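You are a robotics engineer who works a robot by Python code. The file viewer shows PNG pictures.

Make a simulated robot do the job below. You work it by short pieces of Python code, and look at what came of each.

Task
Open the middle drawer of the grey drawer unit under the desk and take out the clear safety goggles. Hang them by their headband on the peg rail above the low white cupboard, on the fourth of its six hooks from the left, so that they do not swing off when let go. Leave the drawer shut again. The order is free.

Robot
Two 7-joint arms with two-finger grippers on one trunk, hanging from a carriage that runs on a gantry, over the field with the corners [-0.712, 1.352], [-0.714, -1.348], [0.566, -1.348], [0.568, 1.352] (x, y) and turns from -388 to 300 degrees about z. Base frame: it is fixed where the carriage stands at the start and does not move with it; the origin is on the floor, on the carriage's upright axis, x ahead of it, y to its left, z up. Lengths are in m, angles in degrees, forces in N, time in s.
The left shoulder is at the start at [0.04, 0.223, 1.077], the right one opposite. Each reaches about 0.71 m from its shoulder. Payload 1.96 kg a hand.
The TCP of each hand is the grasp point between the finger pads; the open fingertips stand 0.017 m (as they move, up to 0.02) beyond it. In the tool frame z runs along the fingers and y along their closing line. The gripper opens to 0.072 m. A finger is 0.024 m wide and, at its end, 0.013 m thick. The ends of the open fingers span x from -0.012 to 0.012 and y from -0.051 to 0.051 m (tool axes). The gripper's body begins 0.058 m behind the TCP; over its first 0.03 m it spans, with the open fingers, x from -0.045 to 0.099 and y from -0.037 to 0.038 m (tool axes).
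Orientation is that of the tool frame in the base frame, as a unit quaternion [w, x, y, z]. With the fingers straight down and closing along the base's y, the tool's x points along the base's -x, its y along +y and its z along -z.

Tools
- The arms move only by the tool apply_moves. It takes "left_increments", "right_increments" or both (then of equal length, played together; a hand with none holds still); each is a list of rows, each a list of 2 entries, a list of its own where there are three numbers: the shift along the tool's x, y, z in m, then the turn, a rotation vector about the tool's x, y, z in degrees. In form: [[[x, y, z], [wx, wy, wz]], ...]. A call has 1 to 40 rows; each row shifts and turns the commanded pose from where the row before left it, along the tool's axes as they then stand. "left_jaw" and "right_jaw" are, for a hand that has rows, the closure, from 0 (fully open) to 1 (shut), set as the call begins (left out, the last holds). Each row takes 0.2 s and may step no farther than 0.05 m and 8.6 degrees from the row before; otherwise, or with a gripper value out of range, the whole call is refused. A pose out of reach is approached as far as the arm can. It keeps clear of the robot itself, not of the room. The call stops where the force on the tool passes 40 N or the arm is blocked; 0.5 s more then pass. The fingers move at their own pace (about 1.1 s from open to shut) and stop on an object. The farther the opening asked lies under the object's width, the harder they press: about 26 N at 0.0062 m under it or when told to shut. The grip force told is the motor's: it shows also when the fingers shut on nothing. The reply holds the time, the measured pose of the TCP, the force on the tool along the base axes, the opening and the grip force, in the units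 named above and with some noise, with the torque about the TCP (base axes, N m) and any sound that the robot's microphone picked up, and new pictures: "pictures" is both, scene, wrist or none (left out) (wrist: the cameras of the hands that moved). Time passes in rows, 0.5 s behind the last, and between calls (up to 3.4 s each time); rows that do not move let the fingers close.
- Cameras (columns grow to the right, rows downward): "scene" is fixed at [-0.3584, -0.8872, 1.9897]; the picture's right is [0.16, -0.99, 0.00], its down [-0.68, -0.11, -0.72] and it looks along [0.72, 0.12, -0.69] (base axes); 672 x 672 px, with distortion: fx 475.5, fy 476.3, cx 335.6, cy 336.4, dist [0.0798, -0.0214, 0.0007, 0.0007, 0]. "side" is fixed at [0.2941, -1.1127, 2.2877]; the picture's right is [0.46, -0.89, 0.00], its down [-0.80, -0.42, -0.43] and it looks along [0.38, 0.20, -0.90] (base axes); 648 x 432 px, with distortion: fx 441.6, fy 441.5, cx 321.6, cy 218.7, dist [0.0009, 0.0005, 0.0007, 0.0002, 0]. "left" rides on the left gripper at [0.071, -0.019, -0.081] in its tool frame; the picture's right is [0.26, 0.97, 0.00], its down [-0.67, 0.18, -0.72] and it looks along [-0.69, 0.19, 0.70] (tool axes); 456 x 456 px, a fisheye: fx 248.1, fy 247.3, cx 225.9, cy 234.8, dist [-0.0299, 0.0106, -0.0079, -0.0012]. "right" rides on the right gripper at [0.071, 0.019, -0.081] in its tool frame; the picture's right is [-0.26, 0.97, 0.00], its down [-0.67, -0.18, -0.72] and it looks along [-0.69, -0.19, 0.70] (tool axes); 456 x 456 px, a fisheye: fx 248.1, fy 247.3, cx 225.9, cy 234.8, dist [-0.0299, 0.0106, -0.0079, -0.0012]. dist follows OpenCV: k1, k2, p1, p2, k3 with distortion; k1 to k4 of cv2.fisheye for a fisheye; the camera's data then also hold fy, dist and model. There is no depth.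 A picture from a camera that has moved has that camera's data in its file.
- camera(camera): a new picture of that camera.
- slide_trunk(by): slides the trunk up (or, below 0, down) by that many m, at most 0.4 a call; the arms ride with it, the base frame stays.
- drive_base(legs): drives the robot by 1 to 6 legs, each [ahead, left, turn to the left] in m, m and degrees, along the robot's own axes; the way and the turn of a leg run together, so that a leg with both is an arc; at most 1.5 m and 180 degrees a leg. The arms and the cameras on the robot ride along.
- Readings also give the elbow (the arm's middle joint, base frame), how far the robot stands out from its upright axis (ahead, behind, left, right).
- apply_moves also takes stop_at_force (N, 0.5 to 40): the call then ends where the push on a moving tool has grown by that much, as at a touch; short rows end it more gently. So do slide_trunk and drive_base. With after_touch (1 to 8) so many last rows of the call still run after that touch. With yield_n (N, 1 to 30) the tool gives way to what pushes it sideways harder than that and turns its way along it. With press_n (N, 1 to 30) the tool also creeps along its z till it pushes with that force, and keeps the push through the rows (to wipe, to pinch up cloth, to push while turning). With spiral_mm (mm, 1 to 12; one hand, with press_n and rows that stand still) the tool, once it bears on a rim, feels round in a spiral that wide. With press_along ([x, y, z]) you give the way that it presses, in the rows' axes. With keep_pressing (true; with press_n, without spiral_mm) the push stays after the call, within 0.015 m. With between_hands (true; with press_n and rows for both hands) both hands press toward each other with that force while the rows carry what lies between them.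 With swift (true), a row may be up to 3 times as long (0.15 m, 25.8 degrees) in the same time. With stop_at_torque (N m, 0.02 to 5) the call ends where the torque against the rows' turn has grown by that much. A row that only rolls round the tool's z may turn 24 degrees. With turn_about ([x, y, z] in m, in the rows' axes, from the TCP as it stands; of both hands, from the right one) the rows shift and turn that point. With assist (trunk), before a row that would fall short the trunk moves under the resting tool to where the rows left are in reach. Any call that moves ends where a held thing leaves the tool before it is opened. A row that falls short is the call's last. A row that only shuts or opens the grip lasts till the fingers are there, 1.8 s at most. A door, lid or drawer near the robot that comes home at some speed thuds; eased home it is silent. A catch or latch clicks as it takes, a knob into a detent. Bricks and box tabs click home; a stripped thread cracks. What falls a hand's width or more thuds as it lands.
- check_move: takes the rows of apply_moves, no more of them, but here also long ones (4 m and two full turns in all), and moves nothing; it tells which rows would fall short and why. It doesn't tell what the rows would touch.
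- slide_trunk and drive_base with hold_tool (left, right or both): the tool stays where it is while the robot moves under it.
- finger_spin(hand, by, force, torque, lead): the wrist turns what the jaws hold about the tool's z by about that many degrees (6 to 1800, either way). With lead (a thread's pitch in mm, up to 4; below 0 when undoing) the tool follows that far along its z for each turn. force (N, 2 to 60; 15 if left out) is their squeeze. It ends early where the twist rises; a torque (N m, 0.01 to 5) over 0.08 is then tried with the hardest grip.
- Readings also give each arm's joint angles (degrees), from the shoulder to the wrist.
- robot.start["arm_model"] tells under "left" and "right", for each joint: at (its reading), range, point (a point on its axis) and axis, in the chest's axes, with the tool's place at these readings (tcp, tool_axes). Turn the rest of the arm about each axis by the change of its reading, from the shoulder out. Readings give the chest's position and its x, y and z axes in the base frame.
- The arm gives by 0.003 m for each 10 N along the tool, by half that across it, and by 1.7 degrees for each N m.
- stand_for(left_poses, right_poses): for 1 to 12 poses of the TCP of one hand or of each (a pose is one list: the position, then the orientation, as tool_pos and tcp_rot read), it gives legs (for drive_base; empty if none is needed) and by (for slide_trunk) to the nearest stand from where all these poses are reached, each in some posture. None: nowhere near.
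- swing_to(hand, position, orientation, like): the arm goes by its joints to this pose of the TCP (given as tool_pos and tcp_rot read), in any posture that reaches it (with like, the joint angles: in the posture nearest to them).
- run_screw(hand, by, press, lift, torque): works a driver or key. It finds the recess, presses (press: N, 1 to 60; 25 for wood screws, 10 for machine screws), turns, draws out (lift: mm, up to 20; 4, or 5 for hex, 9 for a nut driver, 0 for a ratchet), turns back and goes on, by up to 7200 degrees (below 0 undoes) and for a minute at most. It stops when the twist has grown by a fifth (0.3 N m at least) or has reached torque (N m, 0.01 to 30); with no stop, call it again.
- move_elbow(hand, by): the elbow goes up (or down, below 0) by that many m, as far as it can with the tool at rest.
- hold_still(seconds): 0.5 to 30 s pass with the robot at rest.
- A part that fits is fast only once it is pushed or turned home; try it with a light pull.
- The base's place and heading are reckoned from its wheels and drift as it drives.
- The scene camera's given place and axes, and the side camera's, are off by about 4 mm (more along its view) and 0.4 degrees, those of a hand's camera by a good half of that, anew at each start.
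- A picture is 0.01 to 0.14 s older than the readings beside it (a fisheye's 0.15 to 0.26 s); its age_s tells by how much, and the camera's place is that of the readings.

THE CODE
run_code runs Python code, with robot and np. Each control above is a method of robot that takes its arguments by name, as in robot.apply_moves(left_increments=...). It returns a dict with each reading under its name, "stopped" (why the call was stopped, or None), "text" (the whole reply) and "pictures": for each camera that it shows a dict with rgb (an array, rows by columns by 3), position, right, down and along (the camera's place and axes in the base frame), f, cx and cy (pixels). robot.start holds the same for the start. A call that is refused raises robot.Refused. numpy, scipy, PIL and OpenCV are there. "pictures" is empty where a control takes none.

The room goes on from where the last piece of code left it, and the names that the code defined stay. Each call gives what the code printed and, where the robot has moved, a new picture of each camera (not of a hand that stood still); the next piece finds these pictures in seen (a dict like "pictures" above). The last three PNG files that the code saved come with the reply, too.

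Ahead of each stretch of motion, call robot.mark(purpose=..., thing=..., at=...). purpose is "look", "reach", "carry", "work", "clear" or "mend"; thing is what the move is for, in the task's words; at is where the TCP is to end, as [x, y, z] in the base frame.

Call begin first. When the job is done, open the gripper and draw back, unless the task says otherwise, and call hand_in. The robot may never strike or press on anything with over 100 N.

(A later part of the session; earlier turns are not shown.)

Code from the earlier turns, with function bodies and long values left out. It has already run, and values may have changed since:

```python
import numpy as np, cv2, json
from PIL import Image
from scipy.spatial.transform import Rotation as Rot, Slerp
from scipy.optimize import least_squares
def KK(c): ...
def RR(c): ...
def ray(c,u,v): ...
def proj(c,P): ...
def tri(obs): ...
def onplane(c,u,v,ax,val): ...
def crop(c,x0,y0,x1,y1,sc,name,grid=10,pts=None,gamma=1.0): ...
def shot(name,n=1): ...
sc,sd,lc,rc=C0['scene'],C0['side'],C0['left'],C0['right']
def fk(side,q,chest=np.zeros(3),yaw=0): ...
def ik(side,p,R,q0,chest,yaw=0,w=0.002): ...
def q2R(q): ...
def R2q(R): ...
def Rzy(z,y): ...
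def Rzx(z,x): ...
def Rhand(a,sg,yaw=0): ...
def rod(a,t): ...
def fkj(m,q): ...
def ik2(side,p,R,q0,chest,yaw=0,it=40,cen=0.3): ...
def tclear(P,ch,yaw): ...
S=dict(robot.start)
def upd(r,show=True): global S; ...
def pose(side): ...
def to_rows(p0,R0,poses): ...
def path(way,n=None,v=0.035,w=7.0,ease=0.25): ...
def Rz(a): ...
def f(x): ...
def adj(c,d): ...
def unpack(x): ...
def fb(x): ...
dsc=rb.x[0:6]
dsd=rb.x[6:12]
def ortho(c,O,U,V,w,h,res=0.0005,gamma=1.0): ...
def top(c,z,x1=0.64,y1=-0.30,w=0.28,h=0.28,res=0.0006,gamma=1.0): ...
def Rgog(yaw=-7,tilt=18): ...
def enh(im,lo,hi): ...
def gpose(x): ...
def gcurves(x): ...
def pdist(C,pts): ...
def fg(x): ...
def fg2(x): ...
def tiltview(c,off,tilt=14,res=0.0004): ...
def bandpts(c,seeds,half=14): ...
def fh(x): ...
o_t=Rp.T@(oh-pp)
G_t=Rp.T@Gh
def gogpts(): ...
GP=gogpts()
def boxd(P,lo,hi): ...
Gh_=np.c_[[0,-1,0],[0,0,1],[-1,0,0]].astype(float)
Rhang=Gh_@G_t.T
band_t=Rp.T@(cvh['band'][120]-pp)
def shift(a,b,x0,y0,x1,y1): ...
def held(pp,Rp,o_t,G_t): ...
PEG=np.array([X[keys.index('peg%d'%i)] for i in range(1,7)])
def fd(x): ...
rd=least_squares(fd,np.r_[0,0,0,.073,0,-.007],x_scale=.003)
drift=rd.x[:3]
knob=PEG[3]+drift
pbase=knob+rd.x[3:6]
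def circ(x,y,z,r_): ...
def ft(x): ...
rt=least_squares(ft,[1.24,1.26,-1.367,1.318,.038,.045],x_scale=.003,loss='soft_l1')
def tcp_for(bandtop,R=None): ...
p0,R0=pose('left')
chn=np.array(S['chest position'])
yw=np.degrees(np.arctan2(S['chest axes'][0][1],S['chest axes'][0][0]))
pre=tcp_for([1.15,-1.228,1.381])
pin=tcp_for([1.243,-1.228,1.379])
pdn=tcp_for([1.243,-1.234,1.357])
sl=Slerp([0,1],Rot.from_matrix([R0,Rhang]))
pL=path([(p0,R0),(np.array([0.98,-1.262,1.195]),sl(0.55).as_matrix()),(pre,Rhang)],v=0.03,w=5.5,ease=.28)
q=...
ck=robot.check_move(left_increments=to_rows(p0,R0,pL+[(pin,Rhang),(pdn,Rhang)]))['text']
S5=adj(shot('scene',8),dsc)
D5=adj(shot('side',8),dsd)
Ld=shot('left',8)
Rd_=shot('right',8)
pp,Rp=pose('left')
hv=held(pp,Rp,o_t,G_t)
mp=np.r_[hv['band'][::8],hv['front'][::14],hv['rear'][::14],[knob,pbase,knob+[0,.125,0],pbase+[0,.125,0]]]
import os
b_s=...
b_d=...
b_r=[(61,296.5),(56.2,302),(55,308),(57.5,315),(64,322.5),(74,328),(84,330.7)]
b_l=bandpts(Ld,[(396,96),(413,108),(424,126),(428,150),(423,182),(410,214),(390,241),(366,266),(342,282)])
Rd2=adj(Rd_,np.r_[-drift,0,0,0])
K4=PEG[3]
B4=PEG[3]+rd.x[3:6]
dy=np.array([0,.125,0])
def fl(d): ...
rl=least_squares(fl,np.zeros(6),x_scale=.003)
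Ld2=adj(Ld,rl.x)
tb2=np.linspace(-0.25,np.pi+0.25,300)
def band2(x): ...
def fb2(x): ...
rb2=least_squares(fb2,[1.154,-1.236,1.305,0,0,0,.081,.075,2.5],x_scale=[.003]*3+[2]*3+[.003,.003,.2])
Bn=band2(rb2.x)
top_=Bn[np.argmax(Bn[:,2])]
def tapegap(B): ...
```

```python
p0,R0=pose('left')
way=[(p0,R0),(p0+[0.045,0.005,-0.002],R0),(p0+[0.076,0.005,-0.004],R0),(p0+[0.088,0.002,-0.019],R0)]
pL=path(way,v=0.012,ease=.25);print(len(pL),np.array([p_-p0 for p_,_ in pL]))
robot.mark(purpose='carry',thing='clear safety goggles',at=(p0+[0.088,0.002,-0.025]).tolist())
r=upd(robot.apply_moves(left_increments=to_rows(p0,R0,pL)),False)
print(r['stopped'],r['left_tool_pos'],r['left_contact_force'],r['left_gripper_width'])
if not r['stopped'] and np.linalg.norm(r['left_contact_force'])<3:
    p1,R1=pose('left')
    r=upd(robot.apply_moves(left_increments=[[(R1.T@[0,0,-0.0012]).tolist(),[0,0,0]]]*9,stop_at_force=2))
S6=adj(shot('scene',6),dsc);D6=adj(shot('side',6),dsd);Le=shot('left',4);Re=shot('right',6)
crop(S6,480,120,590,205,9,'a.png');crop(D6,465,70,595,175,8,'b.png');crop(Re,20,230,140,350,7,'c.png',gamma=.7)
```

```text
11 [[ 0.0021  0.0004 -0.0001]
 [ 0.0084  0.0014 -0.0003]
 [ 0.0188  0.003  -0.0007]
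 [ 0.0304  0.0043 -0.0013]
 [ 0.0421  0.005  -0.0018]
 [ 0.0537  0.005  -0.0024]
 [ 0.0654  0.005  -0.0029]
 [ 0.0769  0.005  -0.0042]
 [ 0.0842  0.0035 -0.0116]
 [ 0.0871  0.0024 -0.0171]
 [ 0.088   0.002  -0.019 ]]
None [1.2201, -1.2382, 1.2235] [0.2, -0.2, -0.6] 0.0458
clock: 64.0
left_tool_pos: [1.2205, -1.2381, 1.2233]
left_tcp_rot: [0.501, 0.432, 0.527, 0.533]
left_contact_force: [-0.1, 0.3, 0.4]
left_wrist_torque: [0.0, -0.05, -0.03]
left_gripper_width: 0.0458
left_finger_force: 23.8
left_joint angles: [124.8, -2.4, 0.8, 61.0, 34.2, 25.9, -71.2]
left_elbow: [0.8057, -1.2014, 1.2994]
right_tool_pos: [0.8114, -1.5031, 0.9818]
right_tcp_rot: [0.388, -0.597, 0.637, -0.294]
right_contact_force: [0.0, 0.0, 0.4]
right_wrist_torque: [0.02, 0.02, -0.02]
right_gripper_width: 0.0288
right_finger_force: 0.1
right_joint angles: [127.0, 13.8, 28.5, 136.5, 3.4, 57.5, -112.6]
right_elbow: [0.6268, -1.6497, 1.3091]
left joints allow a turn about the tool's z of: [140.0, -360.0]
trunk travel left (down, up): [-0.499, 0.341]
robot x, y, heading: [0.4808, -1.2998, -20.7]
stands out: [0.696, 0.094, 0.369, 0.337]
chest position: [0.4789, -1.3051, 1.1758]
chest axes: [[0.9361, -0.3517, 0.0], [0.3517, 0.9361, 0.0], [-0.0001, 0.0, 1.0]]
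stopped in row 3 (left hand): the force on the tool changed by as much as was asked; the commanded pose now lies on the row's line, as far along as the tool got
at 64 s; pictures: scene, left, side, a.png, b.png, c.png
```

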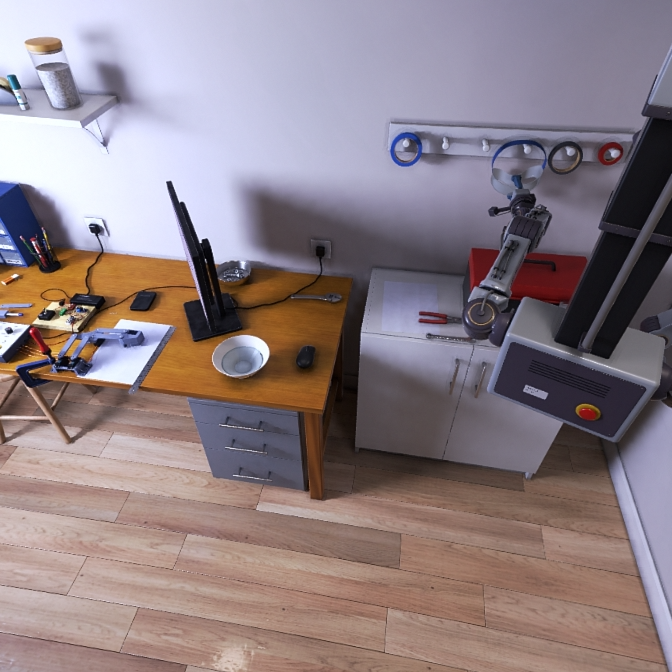

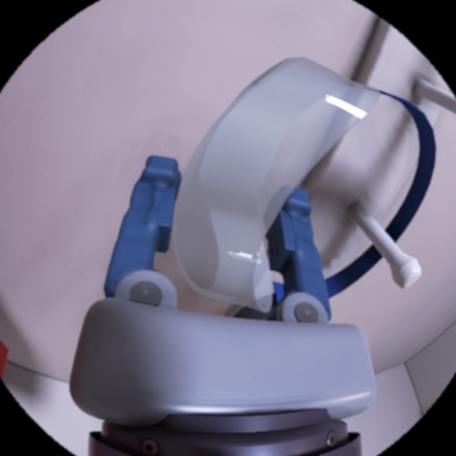

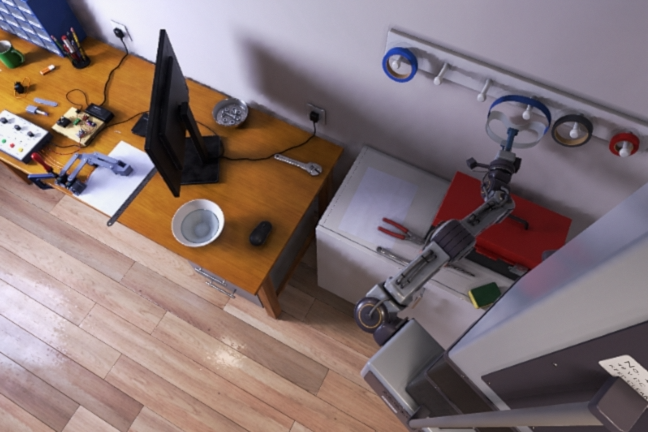

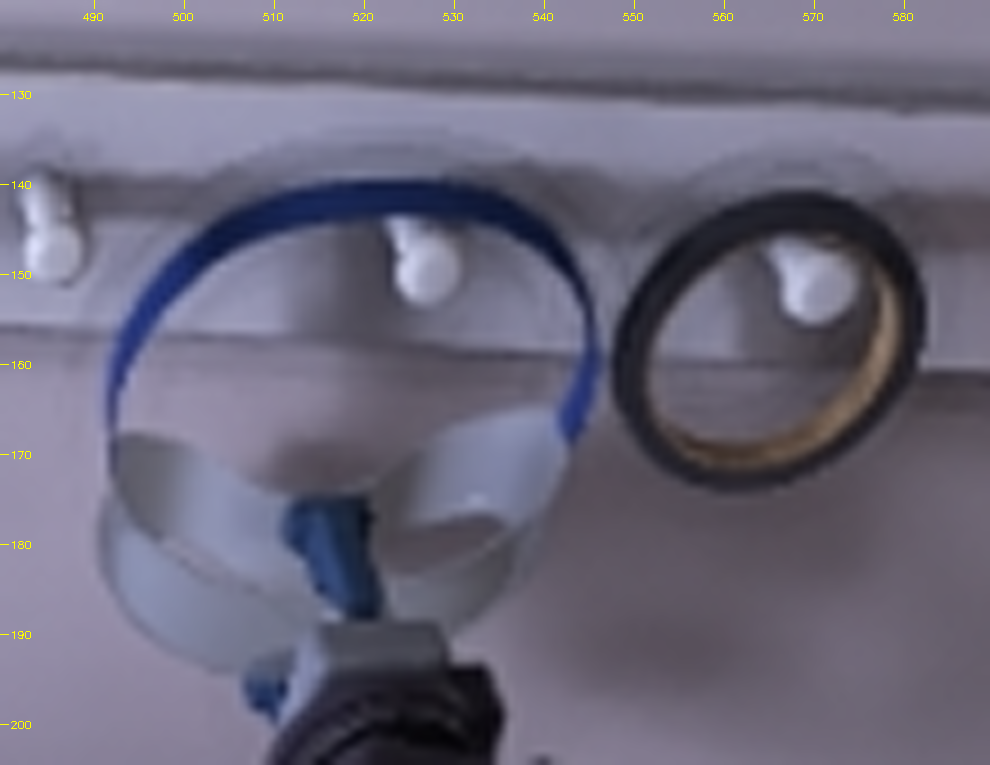

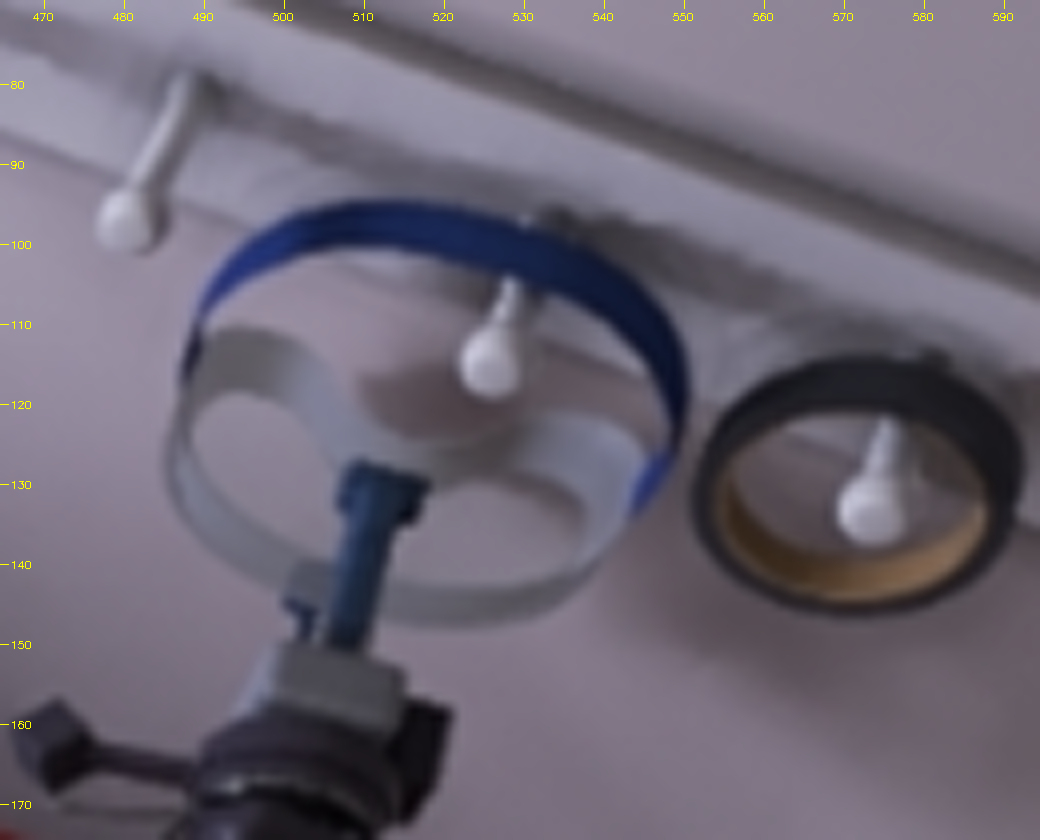

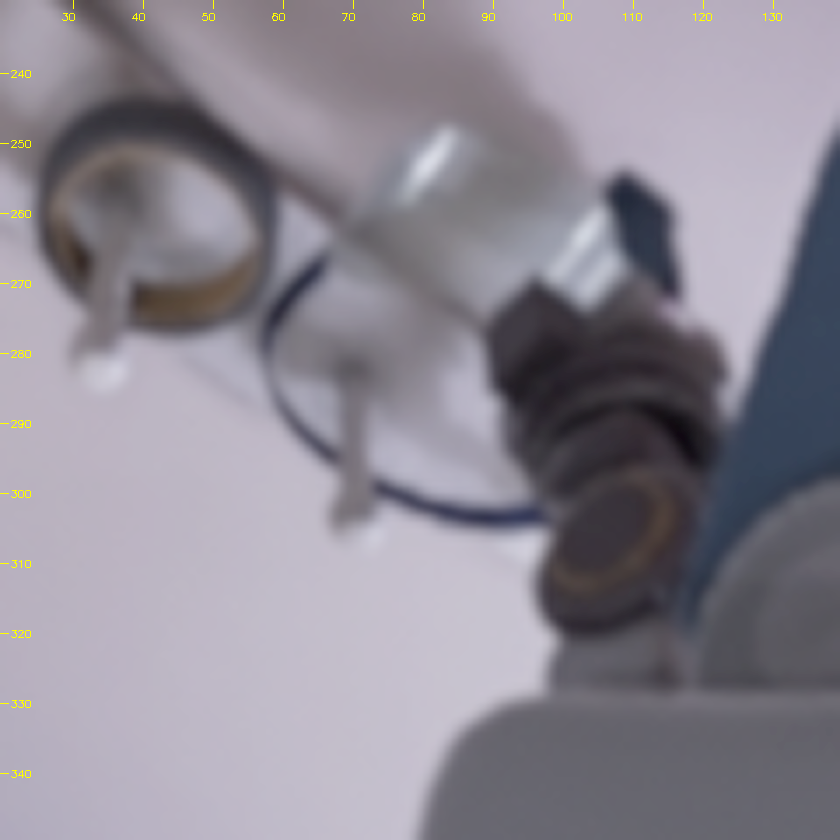

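```python
p1,R1=pose('left')
robot.mark(purpose='clear',thing='clear safety goggles',at=(p1+[-0.13,0,0]).tolist())
r=upd(robot.apply_moves(left_increments=[[[0,0,0],[0,0,0]]],left_jaw=0.0))
S7=adj(shot('scene',4),dsc);D7=adj(shot('side',4),dsd)
crop(S7,480,120,590,205,9,'a.png');crop(D7,465,70,595,175,8,'b.png')
Lf=shot('left',4);crop(Lf,90,40,456,340,3,'c.png',grid=20)
```

```text
clock: 65.0
left_tool_pos: [1.2205, -1.2382, 1.2233]
left_tcp_rot: [0.501, 0.433, 0.528, 0.533]
left_contact_force: [-0.3, 0.3, 0.4]
left_mean force: [-0.21, -0.08, 0.35]
left_wrist_torque: [-0.02, 0.04, 0.01]
left_gripper_width: 0.0721
left_finger_force: 0.1
left_joint angles: [124.8, -2.4, 0.8, 60.9, 34.1, 25.9, -71.2]
left_elbow: [0.8057, -1.2014, 1.2994]
right_tool_pos: [0.8114, -1.5032, 0.9819]
right_tcp_rot: [0.388, -0.597, 0.637, -0.294]
right_contact_force: [-0.5, -1.2, -0.3]
right_mean force: [-0.19, 0.02, 0.1]
right_wrist_torque: [-0.02, 0.02, -0.02]
right_gripper_width: 0.0288
right_finger_force: 0.2
right_joint angles: [127.0, 13.8, 28.5, 136.5, 3.4, 57.5, -112.5]
right_elbow: [0.6268, -1.6497, 1.3091]
left joints allow a turn about the tool's z of: [140.0, -360.0]
trunk travel left (down, up): [-0.499, 0.341]
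robot x, y, heading: [0.4808, -1.2998, -20.7]
stands out: [0.696, 0.094, 0.369, 0.337]
chest position: [0.4788, -1.3051, 1.1758]
chest axes: [[0.9361, -0.3517, 0.0], [0.3517, 0.9361, 0.0], [0.0, 0.0, 1.0]]
at 67 s; pictures: scene, left, side, a.png, b.png, c.png
```

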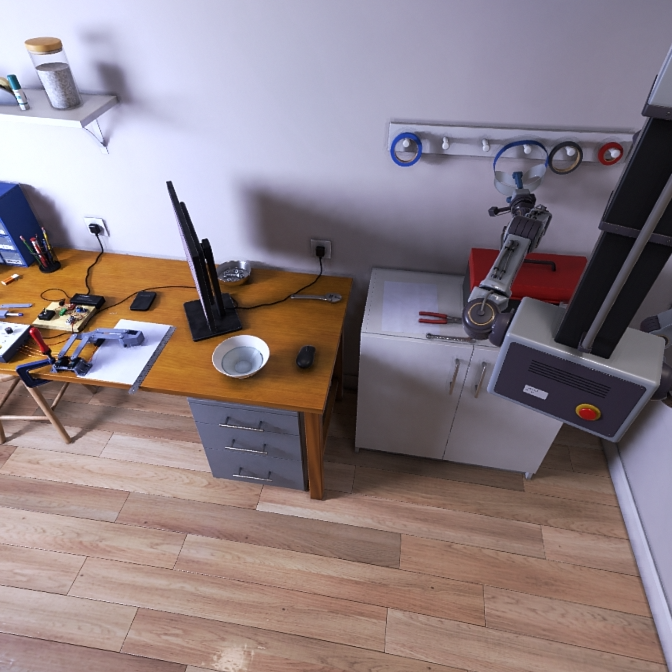

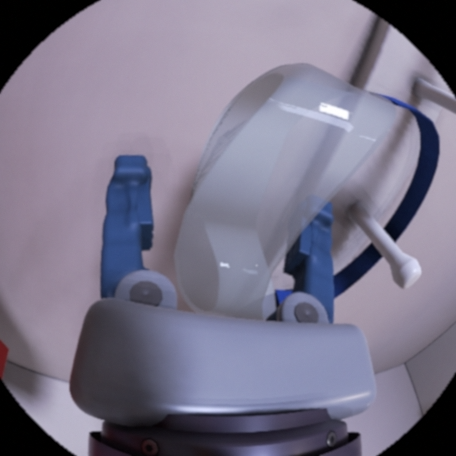

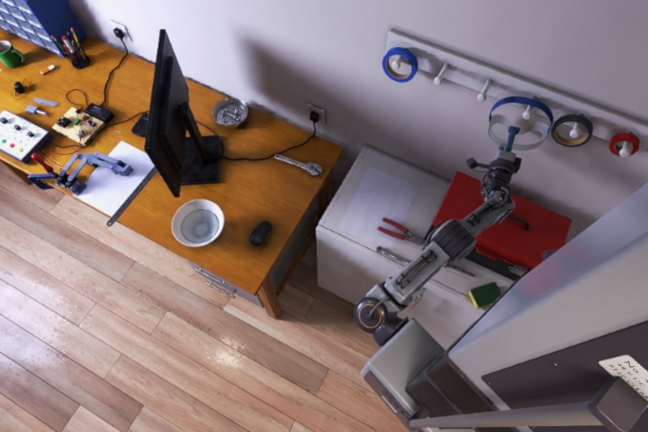

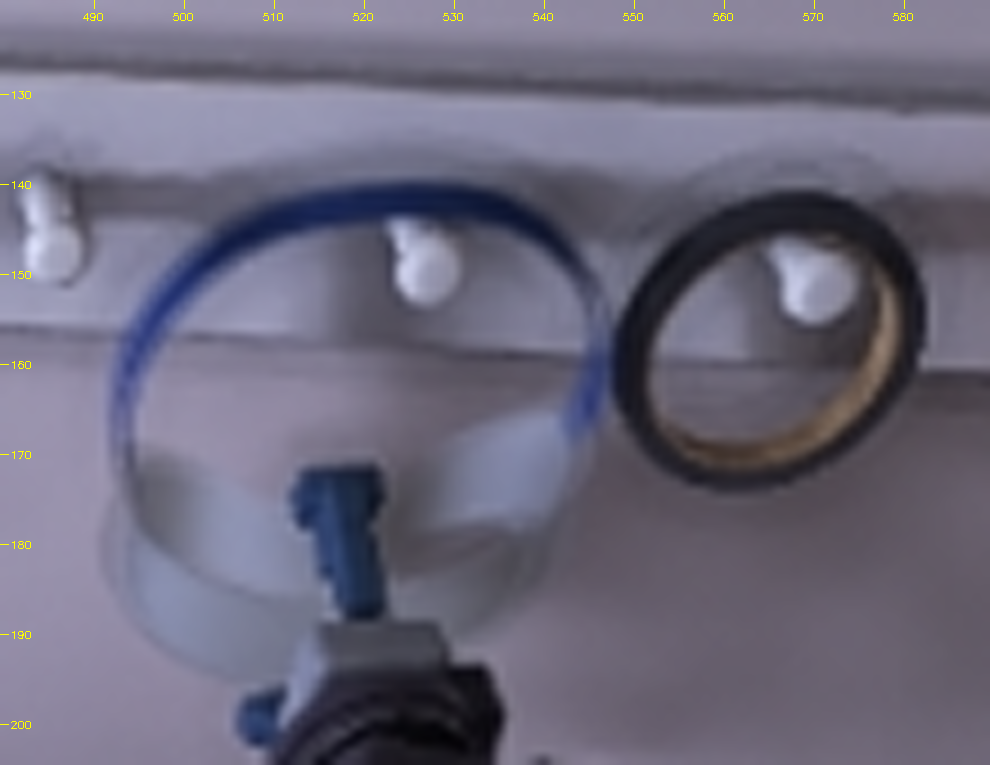

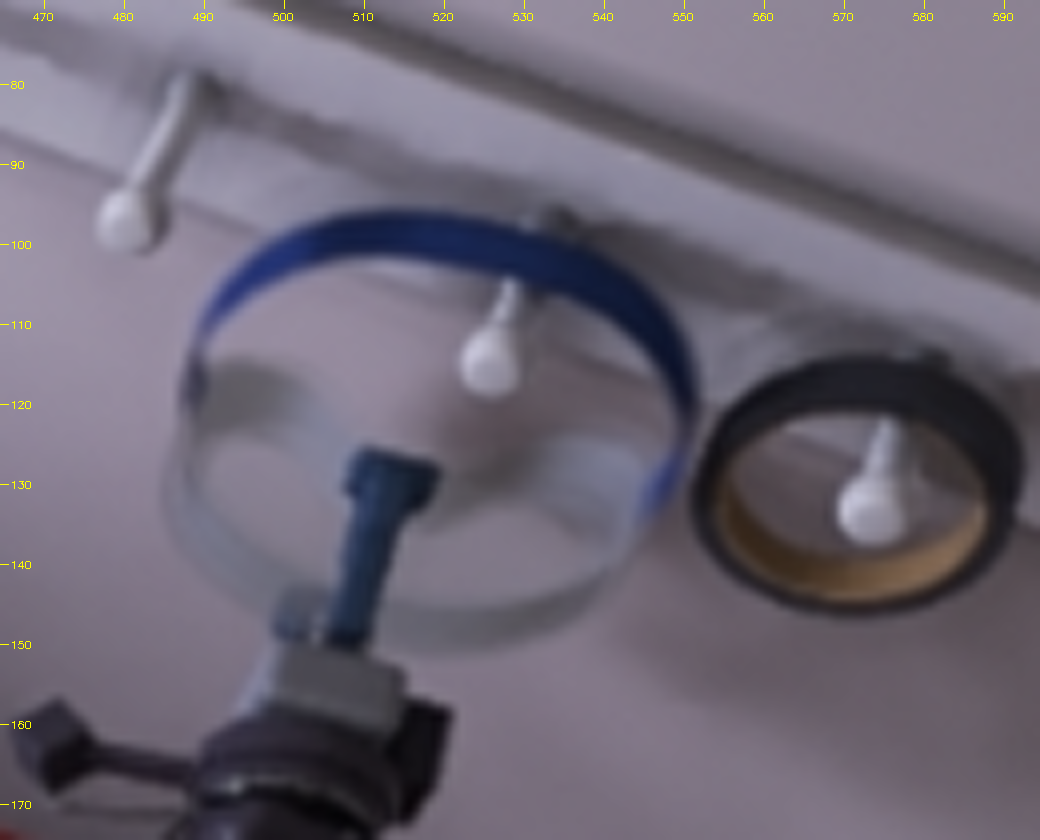

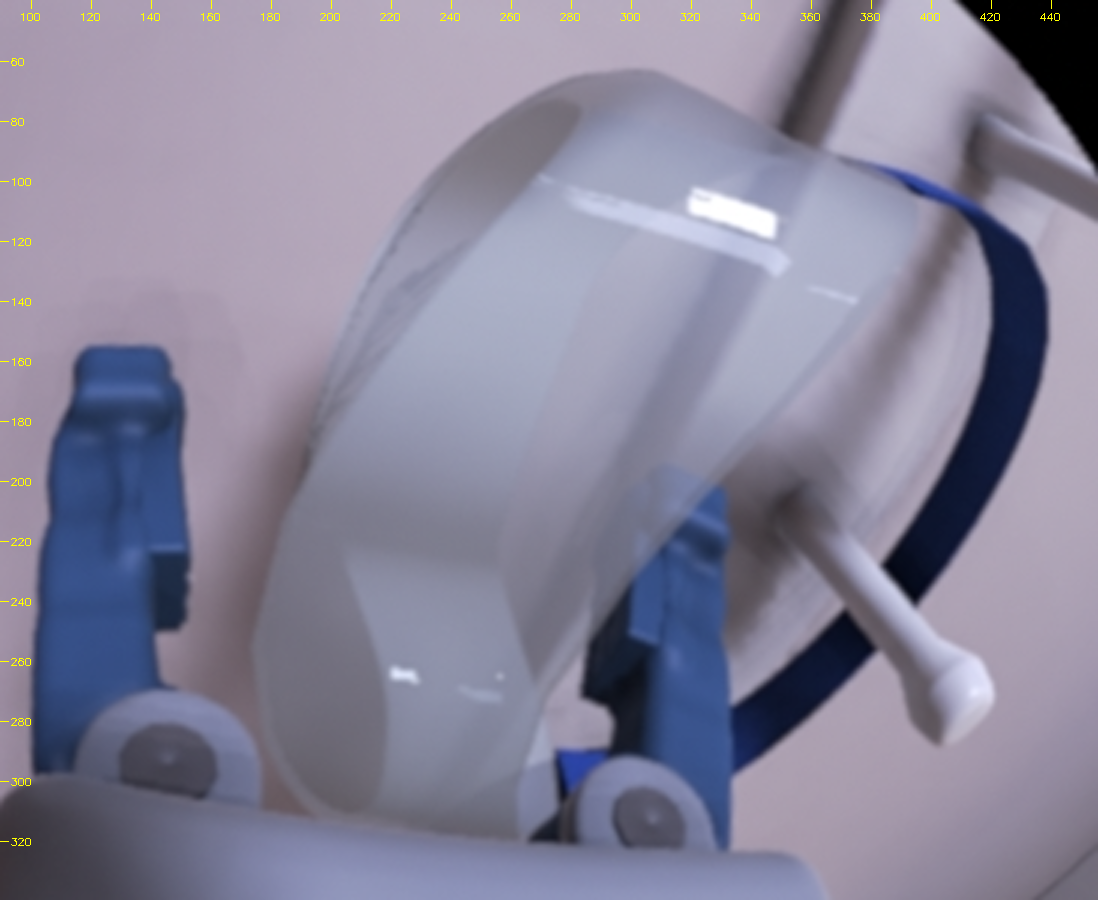

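```python
p1,R1=pose('left')
pend=p1+[-0.15,-0.008,0.0]
pL=path([(p1,R1),(p1+[-0.06,-0.003,0.001],R1),(pend,R1)],v=0.022,ease=.4)
rows=to_rows(p1,R1,pL);print(robot.check_move(left_increments=rows)['text'])
robot.mark(purpose='clear',thing='clear safety goggles',at=pend.tolist())
r=upd(robot.apply_moves(left_increments=rows))
```

```text
every row is in reach
clock: 69.8
left_tool_pos: [1.0698, -1.245, 1.2235]
left_tcp_rot: [0.501, 0.433, 0.527, 0.532]
left_contact_force: [0.0, 1.0, 0.8]
left_wrist_torque: [0.02, 0.01, -0.03]
left_gripper_width: 0.0721
left_finger_force: 0.1
left_joint angles: [147.8, -8.4, 15.1, 107.7, 61.8, 36.8, -43.7]
left_elbow: [0.7292, -1.2089, 1.3799]
right_tool_pos: [0.8114, -1.5031, 0.9819]
right_tcp_rot: [0.388, -0.597, 0.637, -0.294]
right_contact_force: [-0.1, -0.1, 0.5]
right_wrist_torque: [0.02, -0.02, -0.01]
right_gripper_width: 0.0288
right_finger_force: 0.0
right_joint angles: [127.1, 13.8, 28.6, 136.5, 3.5, 57.5, -112.4]
right_elbow: [0.6268, -1.6497, 1.3091]
left joints allow a turn about the tool's z of: [40.0, -230.0]
trunk travel left (down, up): [-0.499, 0.341]
robot x, y, heading: [0.4808, -1.2998, -20.7]
stands out: [0.558, 0.094, 0.31, 0.337]
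chest position: [0.4788, -1.3051, 1.1754]
chest axes: [[0.9361, -0.3517, 0.0], [0.3517, 0.9361, 0.0], [0.0, 0.0, 1.0]]
at 70 s; pictures: scene, left, side
```

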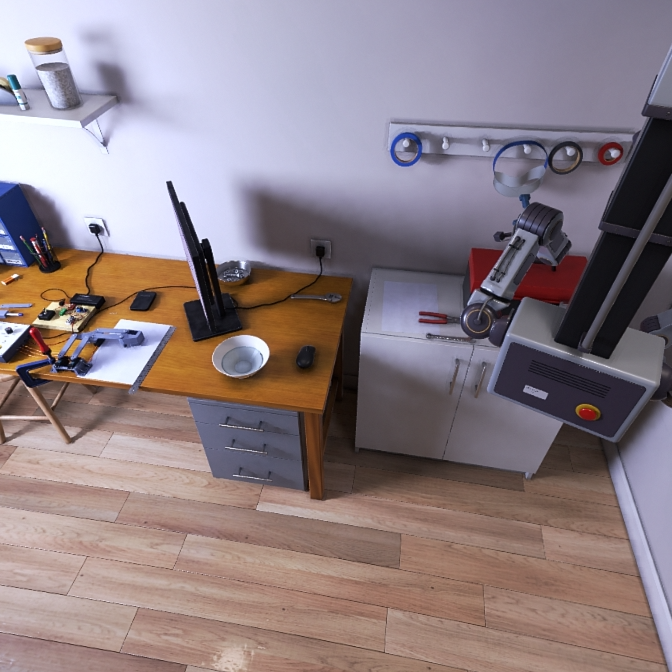

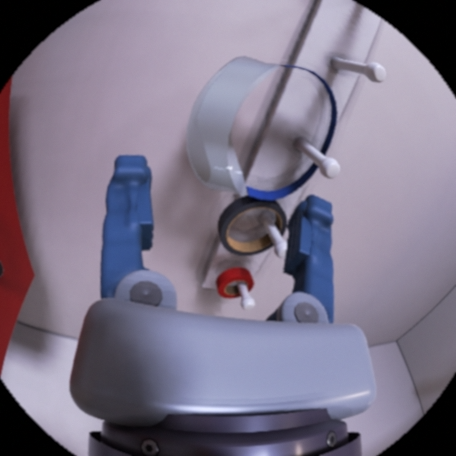

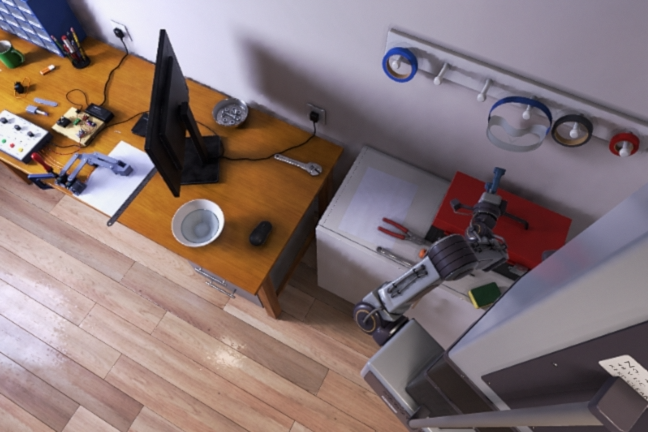

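```python
La_=shot('left',3)
r=robot.hold_still(seconds=2);print(r['clock'],[l for l in r['text'].split('\n') if 'heard' in l])
Lb_=shot('left',3);S8=shot('scene',8);D8=shot('side',8)
print('goggles',shift(La_,Lb_,185,50,340,195),'frame',shift(La_,Lb_,185,55,250,195))
print('mid handle',shift(sc,S8,222,436,270,456),'tape',shift(sc,S8,553,139,585,176),'blue',shift(sc,S8,388,130,424,168))
A=sc['rgb'].astype(float);B=S8['rgb'].astype(float);k=A[:100,200:600].mean((0,1))/B[:100,200:600].mean((0,1))
Image.fromarray(np.hstack([S8['rgb'],(3*np.abs(A-B*k)).clip(0,255).astype(np.uint8)])).save('a.png')
crop(Lb_,170,40,400,320,4,'b.png',grid=0)
crop(D8,370,15,648,175,4,'c.png',grid=0)
```

```text
74.3 []
goggles (-0.10000000000000009, 0.09999999999999964, 1.0) frame (0.0, 0.0, 1.0)
mid handle (-0.5, 0.0, 0.98) tape (0.0, 0.0, 0.94) blue (0.0, 0.0, 1.0)
at 74 s; pictures: scene, side, a.png, b.png, c.png
```

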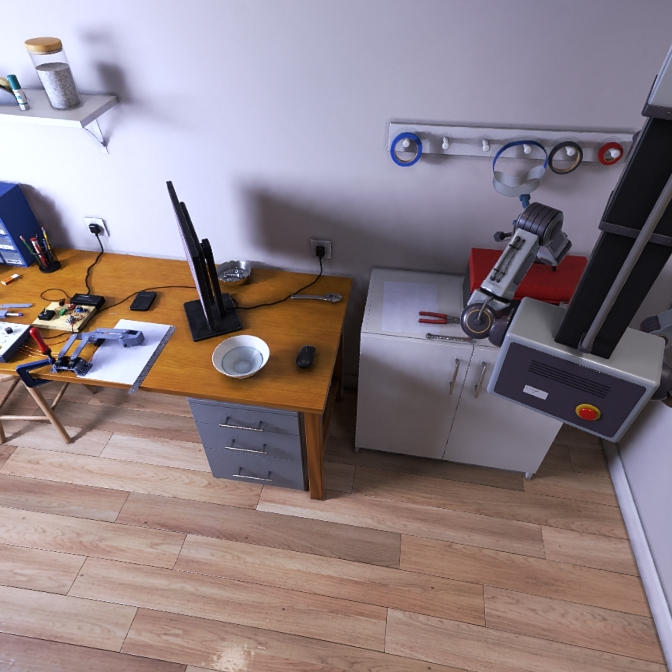

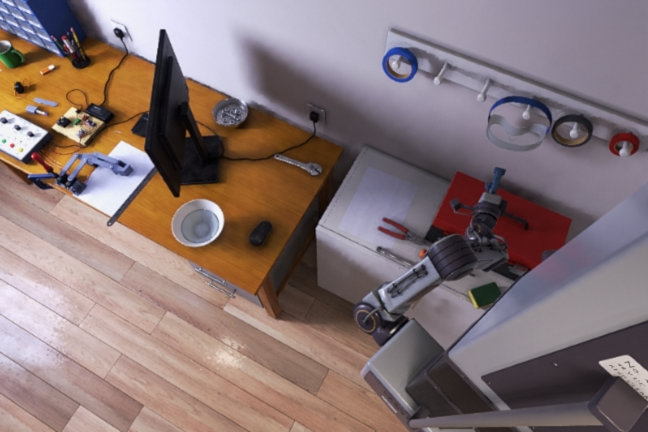

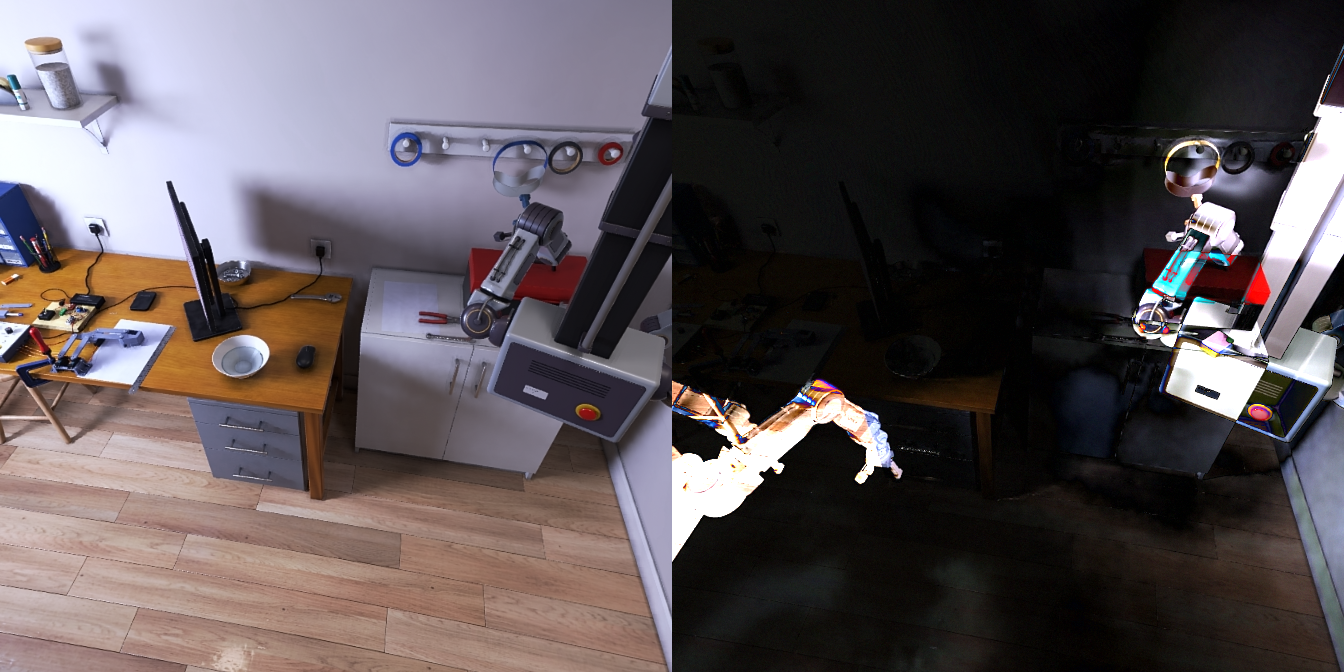

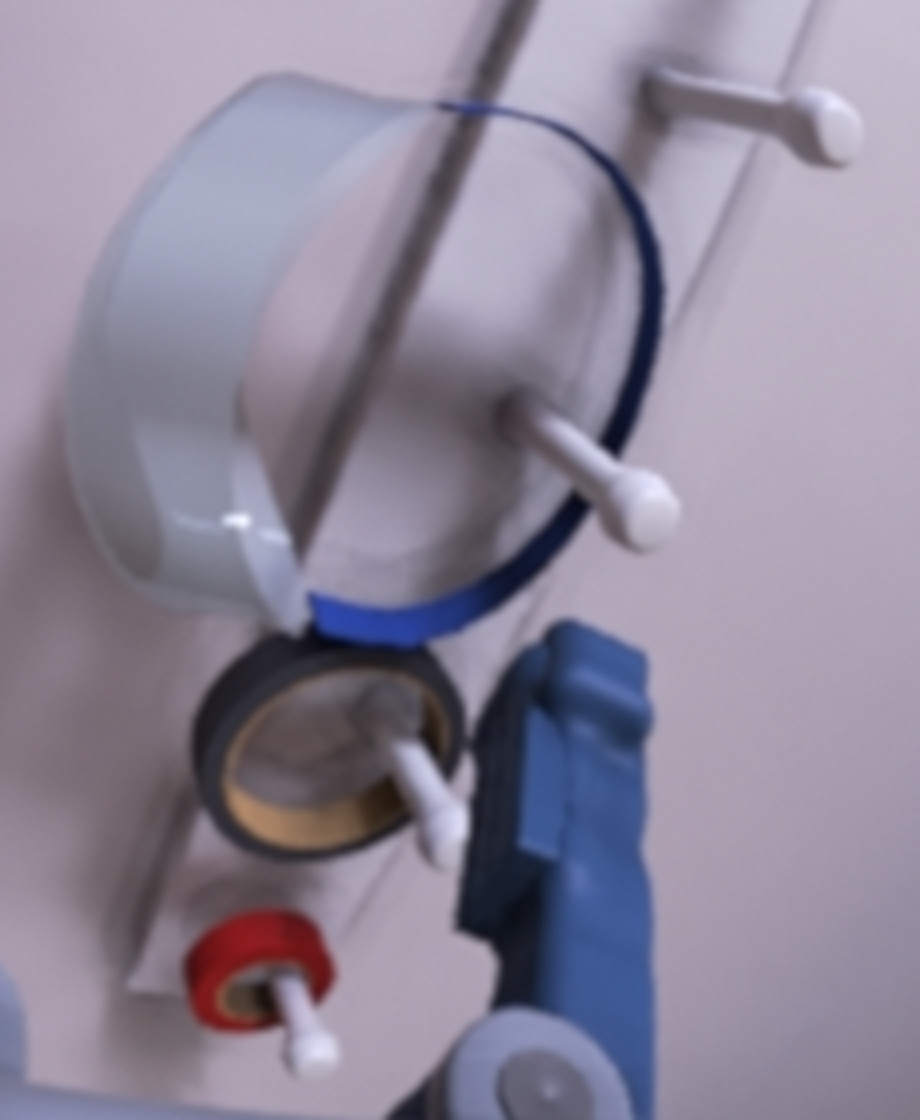

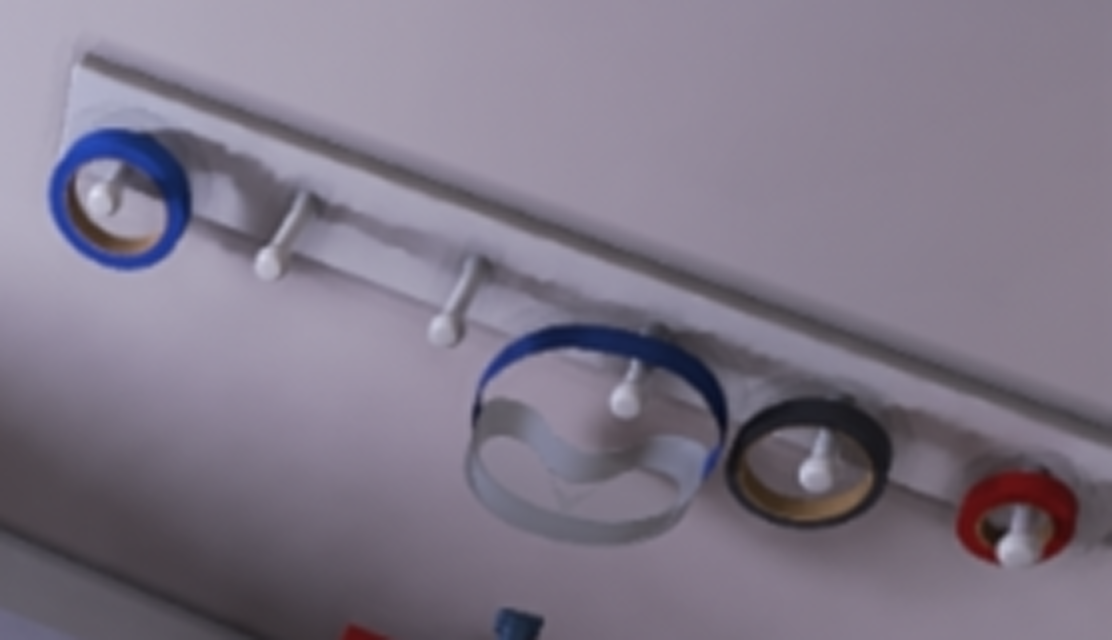

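```python
ref=shot('left',1);o=[]
for i in range(10):
    c=shot('left',1);o.append(shift(ref,c,187,70,250,190)[:2])
print(np.array(o).round(1).tolist())
```

```text
[[0.0, 0.0], [0.0, 0.0], [0.0, 0.0], [0.0, 0.0], [0.0, 0.0], [0.0, 0.0], [0.0, 0.0], [0.0, 0.0], [0.0, 0.0], [0.0, 0.0]]
at 74 s; pictures: none, as the robot has not moved
```

Request:
hand_in()

```text
Handed in.
```

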